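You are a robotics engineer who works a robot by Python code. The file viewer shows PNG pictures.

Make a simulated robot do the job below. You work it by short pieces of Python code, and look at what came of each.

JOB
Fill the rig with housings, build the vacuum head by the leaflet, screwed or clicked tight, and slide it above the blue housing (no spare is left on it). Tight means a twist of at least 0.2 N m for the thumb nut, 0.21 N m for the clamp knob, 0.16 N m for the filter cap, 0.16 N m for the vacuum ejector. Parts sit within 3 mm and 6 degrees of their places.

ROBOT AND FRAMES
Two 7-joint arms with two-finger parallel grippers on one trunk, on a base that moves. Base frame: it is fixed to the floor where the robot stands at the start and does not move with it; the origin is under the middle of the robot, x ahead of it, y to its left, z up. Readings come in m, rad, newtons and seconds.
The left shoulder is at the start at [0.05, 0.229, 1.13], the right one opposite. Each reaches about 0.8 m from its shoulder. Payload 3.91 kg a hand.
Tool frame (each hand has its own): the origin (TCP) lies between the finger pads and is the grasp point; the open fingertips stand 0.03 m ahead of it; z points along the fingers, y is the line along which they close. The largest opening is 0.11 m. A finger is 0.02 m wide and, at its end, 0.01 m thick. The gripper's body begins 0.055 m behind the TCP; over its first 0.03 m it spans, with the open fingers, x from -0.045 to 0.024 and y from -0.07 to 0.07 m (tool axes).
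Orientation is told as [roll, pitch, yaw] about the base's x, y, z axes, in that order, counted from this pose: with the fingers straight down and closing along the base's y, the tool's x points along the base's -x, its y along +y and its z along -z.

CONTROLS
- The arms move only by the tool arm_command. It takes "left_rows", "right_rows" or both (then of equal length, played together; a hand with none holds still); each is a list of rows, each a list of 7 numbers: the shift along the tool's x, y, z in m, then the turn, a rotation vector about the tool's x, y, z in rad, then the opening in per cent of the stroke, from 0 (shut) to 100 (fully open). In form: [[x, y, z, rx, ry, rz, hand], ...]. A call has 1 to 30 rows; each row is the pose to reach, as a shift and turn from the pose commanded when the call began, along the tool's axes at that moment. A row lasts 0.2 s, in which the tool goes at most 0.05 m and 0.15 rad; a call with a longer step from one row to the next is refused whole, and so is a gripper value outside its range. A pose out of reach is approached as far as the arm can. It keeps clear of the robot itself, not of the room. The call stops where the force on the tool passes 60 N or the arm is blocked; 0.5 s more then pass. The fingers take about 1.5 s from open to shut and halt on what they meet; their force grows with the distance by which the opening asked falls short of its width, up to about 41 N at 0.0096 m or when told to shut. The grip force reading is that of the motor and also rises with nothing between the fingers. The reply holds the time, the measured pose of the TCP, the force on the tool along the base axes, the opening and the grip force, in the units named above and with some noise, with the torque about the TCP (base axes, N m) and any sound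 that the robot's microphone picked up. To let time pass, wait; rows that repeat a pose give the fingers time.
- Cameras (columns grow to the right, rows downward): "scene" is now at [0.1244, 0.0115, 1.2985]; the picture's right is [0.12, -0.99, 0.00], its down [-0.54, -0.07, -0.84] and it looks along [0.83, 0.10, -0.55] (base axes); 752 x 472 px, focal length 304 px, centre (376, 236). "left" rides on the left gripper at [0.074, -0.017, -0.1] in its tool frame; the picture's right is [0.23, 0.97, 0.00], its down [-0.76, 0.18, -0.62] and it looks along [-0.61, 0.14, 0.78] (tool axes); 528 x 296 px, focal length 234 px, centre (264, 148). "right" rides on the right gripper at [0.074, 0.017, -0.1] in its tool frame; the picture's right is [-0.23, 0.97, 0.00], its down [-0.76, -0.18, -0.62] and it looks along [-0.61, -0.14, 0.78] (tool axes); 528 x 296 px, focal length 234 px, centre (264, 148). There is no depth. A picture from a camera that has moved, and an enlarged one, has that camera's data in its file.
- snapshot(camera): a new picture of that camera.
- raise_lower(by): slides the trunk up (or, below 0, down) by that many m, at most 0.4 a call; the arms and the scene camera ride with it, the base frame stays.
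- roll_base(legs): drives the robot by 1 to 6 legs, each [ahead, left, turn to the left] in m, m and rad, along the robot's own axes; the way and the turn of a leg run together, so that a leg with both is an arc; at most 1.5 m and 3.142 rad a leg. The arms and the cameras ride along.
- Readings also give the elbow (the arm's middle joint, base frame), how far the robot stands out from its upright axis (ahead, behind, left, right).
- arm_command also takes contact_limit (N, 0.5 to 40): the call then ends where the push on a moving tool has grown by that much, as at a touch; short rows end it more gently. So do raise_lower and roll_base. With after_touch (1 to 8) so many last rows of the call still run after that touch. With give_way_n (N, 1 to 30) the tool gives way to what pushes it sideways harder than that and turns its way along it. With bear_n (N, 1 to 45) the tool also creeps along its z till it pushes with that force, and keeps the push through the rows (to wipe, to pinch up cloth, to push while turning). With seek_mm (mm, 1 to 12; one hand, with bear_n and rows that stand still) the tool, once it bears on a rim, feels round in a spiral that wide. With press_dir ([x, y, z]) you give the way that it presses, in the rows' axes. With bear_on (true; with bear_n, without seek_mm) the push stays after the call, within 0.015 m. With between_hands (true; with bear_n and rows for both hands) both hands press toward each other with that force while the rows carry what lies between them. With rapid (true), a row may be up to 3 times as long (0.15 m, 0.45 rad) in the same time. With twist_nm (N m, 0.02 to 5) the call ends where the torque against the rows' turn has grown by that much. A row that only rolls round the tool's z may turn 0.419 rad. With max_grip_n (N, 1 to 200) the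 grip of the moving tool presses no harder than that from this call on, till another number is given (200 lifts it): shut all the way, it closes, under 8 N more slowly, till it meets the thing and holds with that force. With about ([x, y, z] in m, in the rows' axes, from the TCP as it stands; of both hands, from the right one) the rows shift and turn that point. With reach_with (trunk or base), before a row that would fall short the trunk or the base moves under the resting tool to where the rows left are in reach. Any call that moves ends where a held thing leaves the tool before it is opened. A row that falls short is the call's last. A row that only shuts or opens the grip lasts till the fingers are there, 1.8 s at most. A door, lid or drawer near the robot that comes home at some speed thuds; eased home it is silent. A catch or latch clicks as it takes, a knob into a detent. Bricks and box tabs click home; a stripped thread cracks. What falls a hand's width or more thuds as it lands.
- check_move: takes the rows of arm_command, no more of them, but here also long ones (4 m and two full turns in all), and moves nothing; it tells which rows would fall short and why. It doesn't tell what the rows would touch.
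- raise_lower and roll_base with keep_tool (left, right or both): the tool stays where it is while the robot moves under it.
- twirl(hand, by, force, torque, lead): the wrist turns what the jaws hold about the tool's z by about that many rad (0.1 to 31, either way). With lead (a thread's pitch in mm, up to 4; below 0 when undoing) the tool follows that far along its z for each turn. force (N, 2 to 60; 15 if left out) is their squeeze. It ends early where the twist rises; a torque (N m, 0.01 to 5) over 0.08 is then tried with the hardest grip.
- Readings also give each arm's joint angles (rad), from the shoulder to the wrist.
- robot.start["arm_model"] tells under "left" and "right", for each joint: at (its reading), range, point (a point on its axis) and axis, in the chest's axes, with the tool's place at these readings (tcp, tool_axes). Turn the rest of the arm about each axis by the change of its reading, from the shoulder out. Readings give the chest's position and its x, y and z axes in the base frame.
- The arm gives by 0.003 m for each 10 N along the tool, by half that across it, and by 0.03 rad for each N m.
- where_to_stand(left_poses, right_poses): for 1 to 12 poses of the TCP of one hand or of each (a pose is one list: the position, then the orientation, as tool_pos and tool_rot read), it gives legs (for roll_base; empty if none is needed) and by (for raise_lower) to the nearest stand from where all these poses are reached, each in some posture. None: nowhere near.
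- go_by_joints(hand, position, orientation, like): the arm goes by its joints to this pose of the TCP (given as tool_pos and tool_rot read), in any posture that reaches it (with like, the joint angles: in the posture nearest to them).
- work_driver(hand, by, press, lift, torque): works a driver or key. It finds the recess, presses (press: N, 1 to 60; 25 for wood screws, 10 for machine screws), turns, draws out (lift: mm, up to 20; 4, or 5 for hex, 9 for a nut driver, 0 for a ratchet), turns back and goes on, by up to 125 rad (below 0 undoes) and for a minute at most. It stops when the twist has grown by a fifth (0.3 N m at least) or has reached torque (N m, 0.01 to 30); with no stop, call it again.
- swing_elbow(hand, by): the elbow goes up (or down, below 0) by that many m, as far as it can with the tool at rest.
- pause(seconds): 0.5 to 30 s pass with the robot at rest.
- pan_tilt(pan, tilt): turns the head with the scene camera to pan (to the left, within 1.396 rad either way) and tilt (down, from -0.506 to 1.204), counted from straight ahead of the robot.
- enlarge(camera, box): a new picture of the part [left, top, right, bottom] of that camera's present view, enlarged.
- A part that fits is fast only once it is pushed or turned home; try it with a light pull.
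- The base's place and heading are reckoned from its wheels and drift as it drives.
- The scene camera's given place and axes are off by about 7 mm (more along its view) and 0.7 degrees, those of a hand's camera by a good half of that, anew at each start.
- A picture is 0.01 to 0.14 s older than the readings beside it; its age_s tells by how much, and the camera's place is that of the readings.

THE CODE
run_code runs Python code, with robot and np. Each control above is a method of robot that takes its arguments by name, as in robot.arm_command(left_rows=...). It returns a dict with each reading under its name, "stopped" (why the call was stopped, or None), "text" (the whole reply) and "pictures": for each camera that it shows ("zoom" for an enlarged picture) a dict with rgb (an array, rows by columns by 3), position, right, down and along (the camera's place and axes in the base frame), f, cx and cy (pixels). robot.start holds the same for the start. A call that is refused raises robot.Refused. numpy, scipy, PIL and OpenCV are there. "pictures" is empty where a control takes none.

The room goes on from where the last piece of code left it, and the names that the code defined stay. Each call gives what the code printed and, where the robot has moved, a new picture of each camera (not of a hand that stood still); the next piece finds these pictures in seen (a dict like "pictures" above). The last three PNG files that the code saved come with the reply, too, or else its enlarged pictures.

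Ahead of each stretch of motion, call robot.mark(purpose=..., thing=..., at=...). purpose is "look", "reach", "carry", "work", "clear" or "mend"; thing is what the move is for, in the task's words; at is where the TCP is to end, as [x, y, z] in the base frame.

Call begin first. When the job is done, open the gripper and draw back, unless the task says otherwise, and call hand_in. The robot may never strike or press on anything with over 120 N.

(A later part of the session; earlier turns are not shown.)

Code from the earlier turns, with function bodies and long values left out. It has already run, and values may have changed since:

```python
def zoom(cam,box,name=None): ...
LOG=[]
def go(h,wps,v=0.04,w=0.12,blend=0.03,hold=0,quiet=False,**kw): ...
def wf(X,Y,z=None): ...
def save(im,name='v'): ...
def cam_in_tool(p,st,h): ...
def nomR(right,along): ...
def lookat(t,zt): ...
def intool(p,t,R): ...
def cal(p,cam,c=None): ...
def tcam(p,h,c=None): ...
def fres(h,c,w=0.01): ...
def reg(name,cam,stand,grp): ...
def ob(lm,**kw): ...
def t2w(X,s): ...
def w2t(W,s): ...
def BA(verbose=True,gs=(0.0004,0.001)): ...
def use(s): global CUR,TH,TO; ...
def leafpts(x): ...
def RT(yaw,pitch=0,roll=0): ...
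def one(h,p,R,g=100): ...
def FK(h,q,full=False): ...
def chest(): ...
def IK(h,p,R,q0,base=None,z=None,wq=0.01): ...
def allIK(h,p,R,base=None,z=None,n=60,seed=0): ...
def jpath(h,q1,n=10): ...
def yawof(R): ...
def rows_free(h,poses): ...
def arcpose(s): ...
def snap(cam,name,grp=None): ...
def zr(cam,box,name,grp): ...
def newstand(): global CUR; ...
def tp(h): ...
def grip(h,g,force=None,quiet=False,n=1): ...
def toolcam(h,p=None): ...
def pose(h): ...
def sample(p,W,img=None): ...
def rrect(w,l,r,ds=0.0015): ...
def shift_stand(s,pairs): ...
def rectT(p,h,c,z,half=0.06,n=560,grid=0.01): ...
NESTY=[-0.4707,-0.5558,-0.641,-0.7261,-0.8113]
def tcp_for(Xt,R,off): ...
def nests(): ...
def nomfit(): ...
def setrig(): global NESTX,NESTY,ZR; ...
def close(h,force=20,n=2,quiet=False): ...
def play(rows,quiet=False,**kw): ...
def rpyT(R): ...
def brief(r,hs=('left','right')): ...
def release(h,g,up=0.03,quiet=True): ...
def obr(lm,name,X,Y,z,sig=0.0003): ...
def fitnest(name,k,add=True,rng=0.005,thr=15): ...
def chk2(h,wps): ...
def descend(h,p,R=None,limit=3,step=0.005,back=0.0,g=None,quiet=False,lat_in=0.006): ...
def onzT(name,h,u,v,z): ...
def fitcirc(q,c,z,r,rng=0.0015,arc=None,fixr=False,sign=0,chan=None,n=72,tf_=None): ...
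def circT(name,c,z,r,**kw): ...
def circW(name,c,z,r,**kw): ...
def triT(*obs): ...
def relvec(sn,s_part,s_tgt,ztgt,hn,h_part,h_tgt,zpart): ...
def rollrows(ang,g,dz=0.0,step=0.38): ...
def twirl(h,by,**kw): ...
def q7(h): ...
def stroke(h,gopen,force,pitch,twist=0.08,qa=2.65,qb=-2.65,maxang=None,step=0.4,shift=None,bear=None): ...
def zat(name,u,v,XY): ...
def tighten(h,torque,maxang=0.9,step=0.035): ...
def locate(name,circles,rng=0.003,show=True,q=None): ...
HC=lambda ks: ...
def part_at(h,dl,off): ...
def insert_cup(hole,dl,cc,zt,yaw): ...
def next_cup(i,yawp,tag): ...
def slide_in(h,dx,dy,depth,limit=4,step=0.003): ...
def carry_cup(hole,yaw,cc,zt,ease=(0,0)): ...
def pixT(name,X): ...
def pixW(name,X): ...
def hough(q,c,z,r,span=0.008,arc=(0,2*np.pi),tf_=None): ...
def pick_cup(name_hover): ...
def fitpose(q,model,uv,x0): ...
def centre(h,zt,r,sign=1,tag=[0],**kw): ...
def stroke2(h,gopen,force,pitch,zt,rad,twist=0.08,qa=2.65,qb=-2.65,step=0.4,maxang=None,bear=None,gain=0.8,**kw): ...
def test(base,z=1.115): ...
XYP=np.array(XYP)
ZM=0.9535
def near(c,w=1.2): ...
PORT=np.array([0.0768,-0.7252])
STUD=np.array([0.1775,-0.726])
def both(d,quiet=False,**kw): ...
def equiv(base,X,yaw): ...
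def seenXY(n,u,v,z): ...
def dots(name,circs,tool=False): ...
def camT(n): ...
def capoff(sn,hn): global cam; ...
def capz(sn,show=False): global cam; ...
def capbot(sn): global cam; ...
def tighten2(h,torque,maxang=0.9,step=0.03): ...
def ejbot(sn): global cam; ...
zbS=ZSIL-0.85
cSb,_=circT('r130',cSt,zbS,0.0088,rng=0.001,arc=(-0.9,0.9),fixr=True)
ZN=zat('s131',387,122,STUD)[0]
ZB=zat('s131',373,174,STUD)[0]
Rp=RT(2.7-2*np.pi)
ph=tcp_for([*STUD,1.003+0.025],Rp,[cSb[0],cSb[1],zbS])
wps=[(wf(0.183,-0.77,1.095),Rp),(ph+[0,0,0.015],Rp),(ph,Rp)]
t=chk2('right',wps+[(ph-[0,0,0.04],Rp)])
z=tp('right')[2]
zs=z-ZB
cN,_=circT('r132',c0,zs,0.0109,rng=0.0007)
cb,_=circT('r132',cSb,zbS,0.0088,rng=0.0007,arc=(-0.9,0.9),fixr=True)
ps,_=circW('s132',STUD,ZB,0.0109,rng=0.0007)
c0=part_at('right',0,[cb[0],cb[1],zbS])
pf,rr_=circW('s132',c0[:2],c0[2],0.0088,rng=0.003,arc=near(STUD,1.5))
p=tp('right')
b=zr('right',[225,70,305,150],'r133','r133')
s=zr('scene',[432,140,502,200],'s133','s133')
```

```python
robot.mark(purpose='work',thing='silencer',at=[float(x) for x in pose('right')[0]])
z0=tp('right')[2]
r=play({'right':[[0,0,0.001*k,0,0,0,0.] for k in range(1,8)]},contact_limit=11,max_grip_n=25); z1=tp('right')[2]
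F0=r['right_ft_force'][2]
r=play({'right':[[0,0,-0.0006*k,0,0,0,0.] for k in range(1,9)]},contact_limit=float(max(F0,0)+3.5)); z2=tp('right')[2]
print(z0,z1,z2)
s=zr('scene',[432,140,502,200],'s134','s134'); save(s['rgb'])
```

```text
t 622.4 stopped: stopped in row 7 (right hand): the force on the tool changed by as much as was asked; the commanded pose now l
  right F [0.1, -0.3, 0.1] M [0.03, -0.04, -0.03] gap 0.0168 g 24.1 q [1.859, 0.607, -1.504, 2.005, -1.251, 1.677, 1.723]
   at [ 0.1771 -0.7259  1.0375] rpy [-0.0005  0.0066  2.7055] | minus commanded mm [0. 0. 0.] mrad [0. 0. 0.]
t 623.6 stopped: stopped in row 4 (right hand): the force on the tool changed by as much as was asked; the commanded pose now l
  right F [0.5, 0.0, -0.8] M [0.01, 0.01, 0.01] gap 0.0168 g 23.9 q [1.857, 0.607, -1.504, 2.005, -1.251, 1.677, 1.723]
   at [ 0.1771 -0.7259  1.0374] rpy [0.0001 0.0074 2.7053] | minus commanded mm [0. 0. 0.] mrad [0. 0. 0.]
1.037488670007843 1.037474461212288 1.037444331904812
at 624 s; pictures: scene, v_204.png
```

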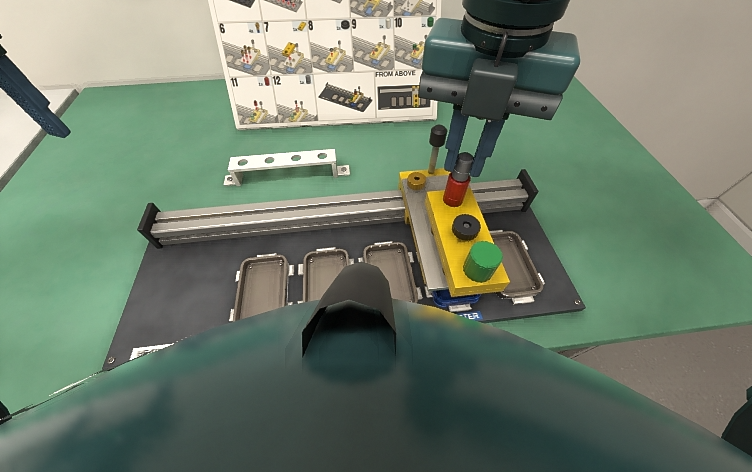

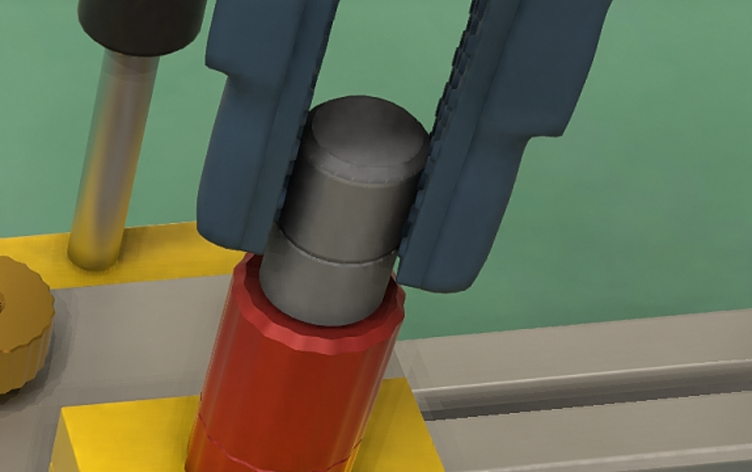

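```python
t0=tp('right')
wps=[(wf(t0[0],t0[1],1.085),None,30),(wf(t0[0],t0[1]-0.08,1.10),None,45),(wf(0.17,-0.97,1.09),RT(-3.0),70)]
t=chk2('right',wps); print(t); assert t.startswith('every')
robot.mark(purpose='clear',thing='silencer',at=[float(x) for x in wps[-1][0]])
r=play({'right':[[0,0,0,0,0,0,28.]]},True)
r=go('right',wps,v=0.04,blend=0.02)
s=zr('scene',[370,115,570,335],'s135','s135'); save(s['rgb'])
s=zr('scene',[410,265,510,330],'s135b','s135'); save(s['rgb'])
s=zr('scene',[312,66,442,126],'s135c','s135'); save(s['rgb'])
```

```text
every row is in reach
t 627.1 stopped: 
  right F [-0.4, -0.5, 0.6] M [0.03, 0.0, 0.03] gap 0.077 g 0.1 q [1.925, 1.196, -1.447, 1.859, -1.3, 1.962, 0.447]
   at [ 0.1703 -0.9697  1.0913] rpy [ 0.0015  0.0007 -3.0017] | minus commanded mm [ 1.3 -0.1 -0. ] mrad [ 2.3 -1.3 -2.5]
at 627 s; pictures: scene, right, v_205.png, v_206.png, v_207.png
```

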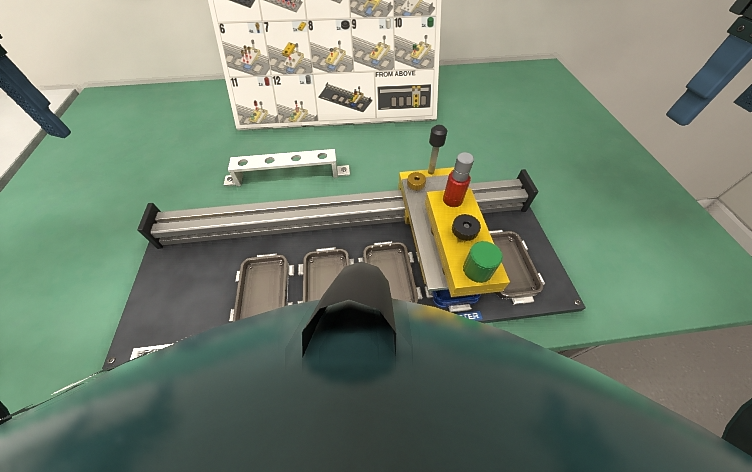

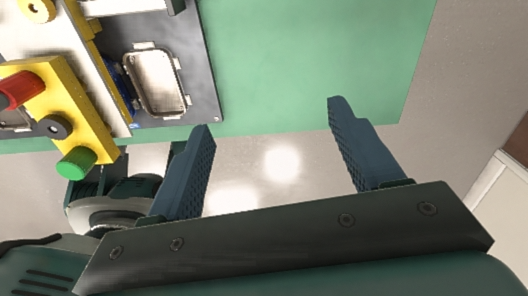

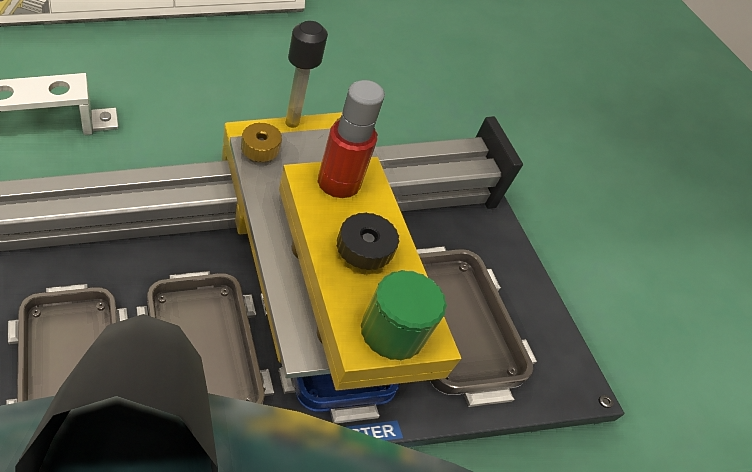

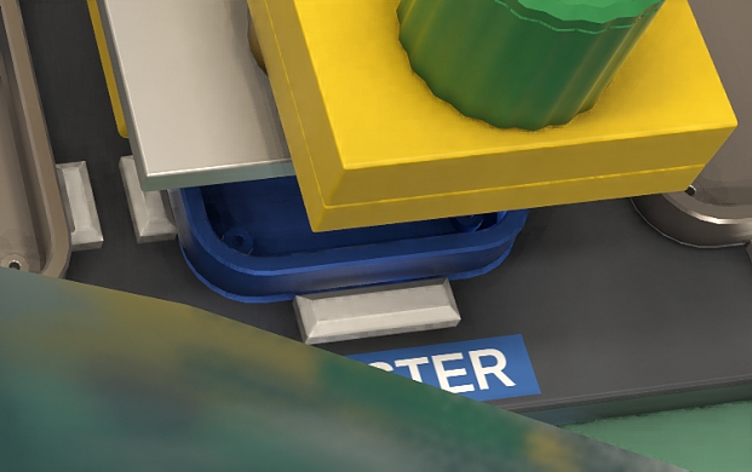

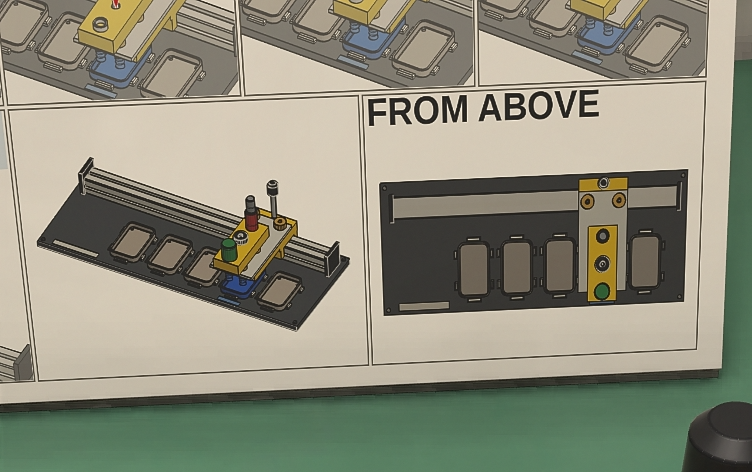

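```python
a=seenXY('s135b',345,170,ZM); b=seenXY('s135b',736,124,ZM); print('manifold front corners',a,b,'mid',(a+b)/2)
a=seenXY('s135b',297,298,0.8645); b=seenXY('s135b',449,279,0.8645); print('guide top',a,b,(a+b)/2)
a=seenXY('s135b',305,343,0.8605); b=seenXY('s135b',460,324,0.8605); print('guide foot',a,b,(a+b)/2)
for z in (0.866,0.870):
    a=seenXY('s135b',239,238,z); b=seenXY('s135b',467,219,z); print('bosses',z,a,b,(a+b)/2)
print(NESTY)
print('silencer top',zat('s135',366,93,STUD),'cap top',zat('s135',410,298,PORT),'knob top',zat('s135',368,234,XYP))
b=zr('right',[0,0,230,190],'r136','r136'); save(b['rgb'])
s=zr('scene',[215,225,440,335],'s136','s136'); save(s['rgb'])
print([ (e['t'],l) for e in LOG for l in e['text'].split('\n') if 'heard' in l])
```

```text
manifold front corners [ 0.059  -0.6963] [ 0.059  -0.7538] mid [ 0.059 -0.725]
guide top [ 0.0746 -0.7116] [ 0.0747 -0.7397] [ 0.0747 -0.7257]
guide foot [ 0.0677 -0.7121] [ 0.0677 -0.7406] [ 0.0677 -0.7263]
bosses 0.866 [ 0.0865 -0.7038] [ 0.085  -0.7459] [ 0.0857 -0.7248]
bosses 0.87 [ 0.0849 -0.7026] [ 0.0833 -0.7443] [ 0.0841 -0.7235]
[-0.47106307582166607, -0.556122878021776, -0.641173365440154, -0.7262385092677384, -0.8112623995385512]
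silencer top (1.0198, 0.0002) cap top (0.9856, 0.0007) knob top (0.9685, 0.0015)
[(130.4, 'heard: click, click, click, click'), (230.4, 'heard: click'), (620.4, 'heard: snap')]
at 627 s; pictures: v_208.png, v_209.png
```

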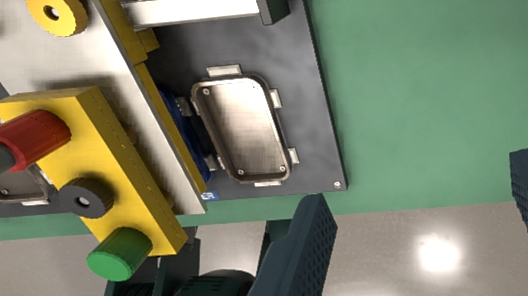

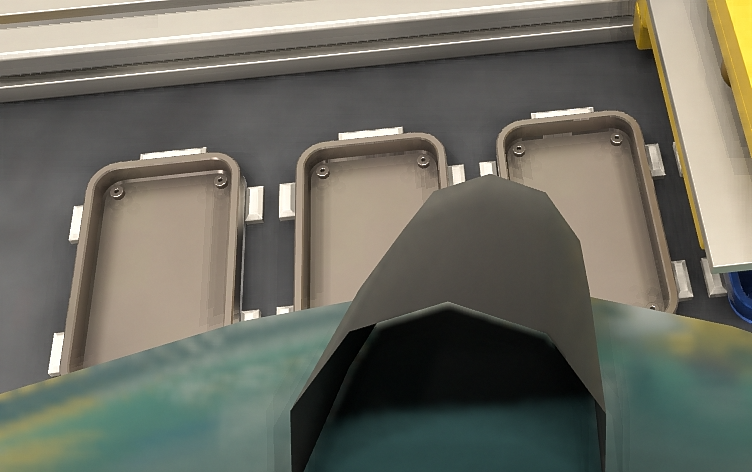

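```python
a=zoom('scene',[360,234,415,270]); b=zoom('scene',[300,240,355,276]); c=zoom('scene',[485,222,555,305])
save(a['rgb']);save(b['rgb']);save(c['rgb'])
```

```text
at 627 s; pictures: v_210.png, v_211.png, v_212.png
```

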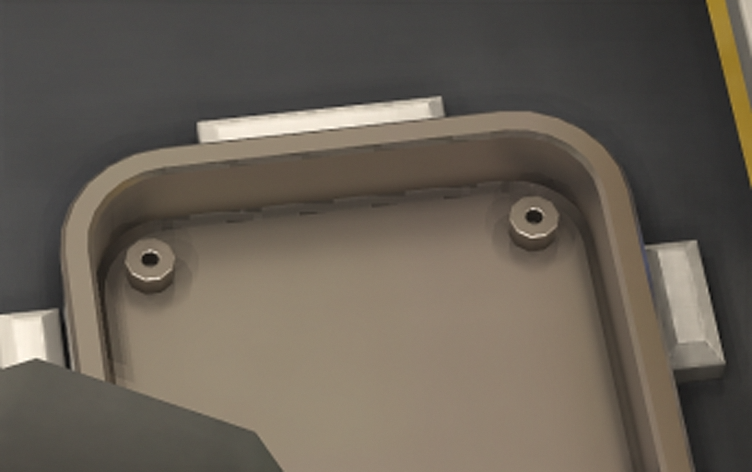

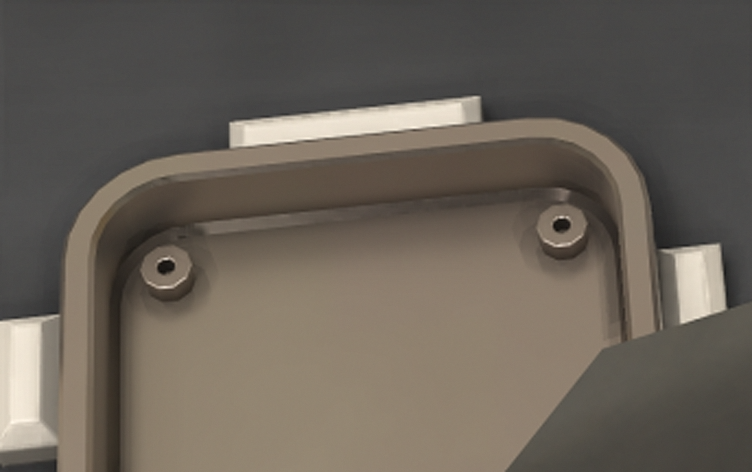

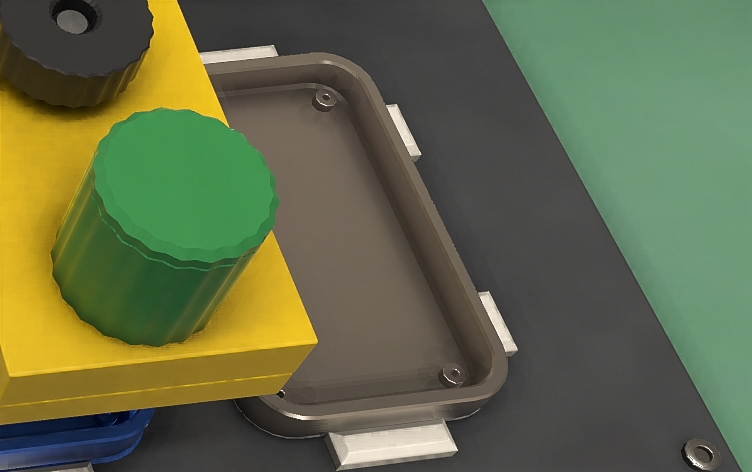

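Request:
hand_in()

```text
Handed in.
```

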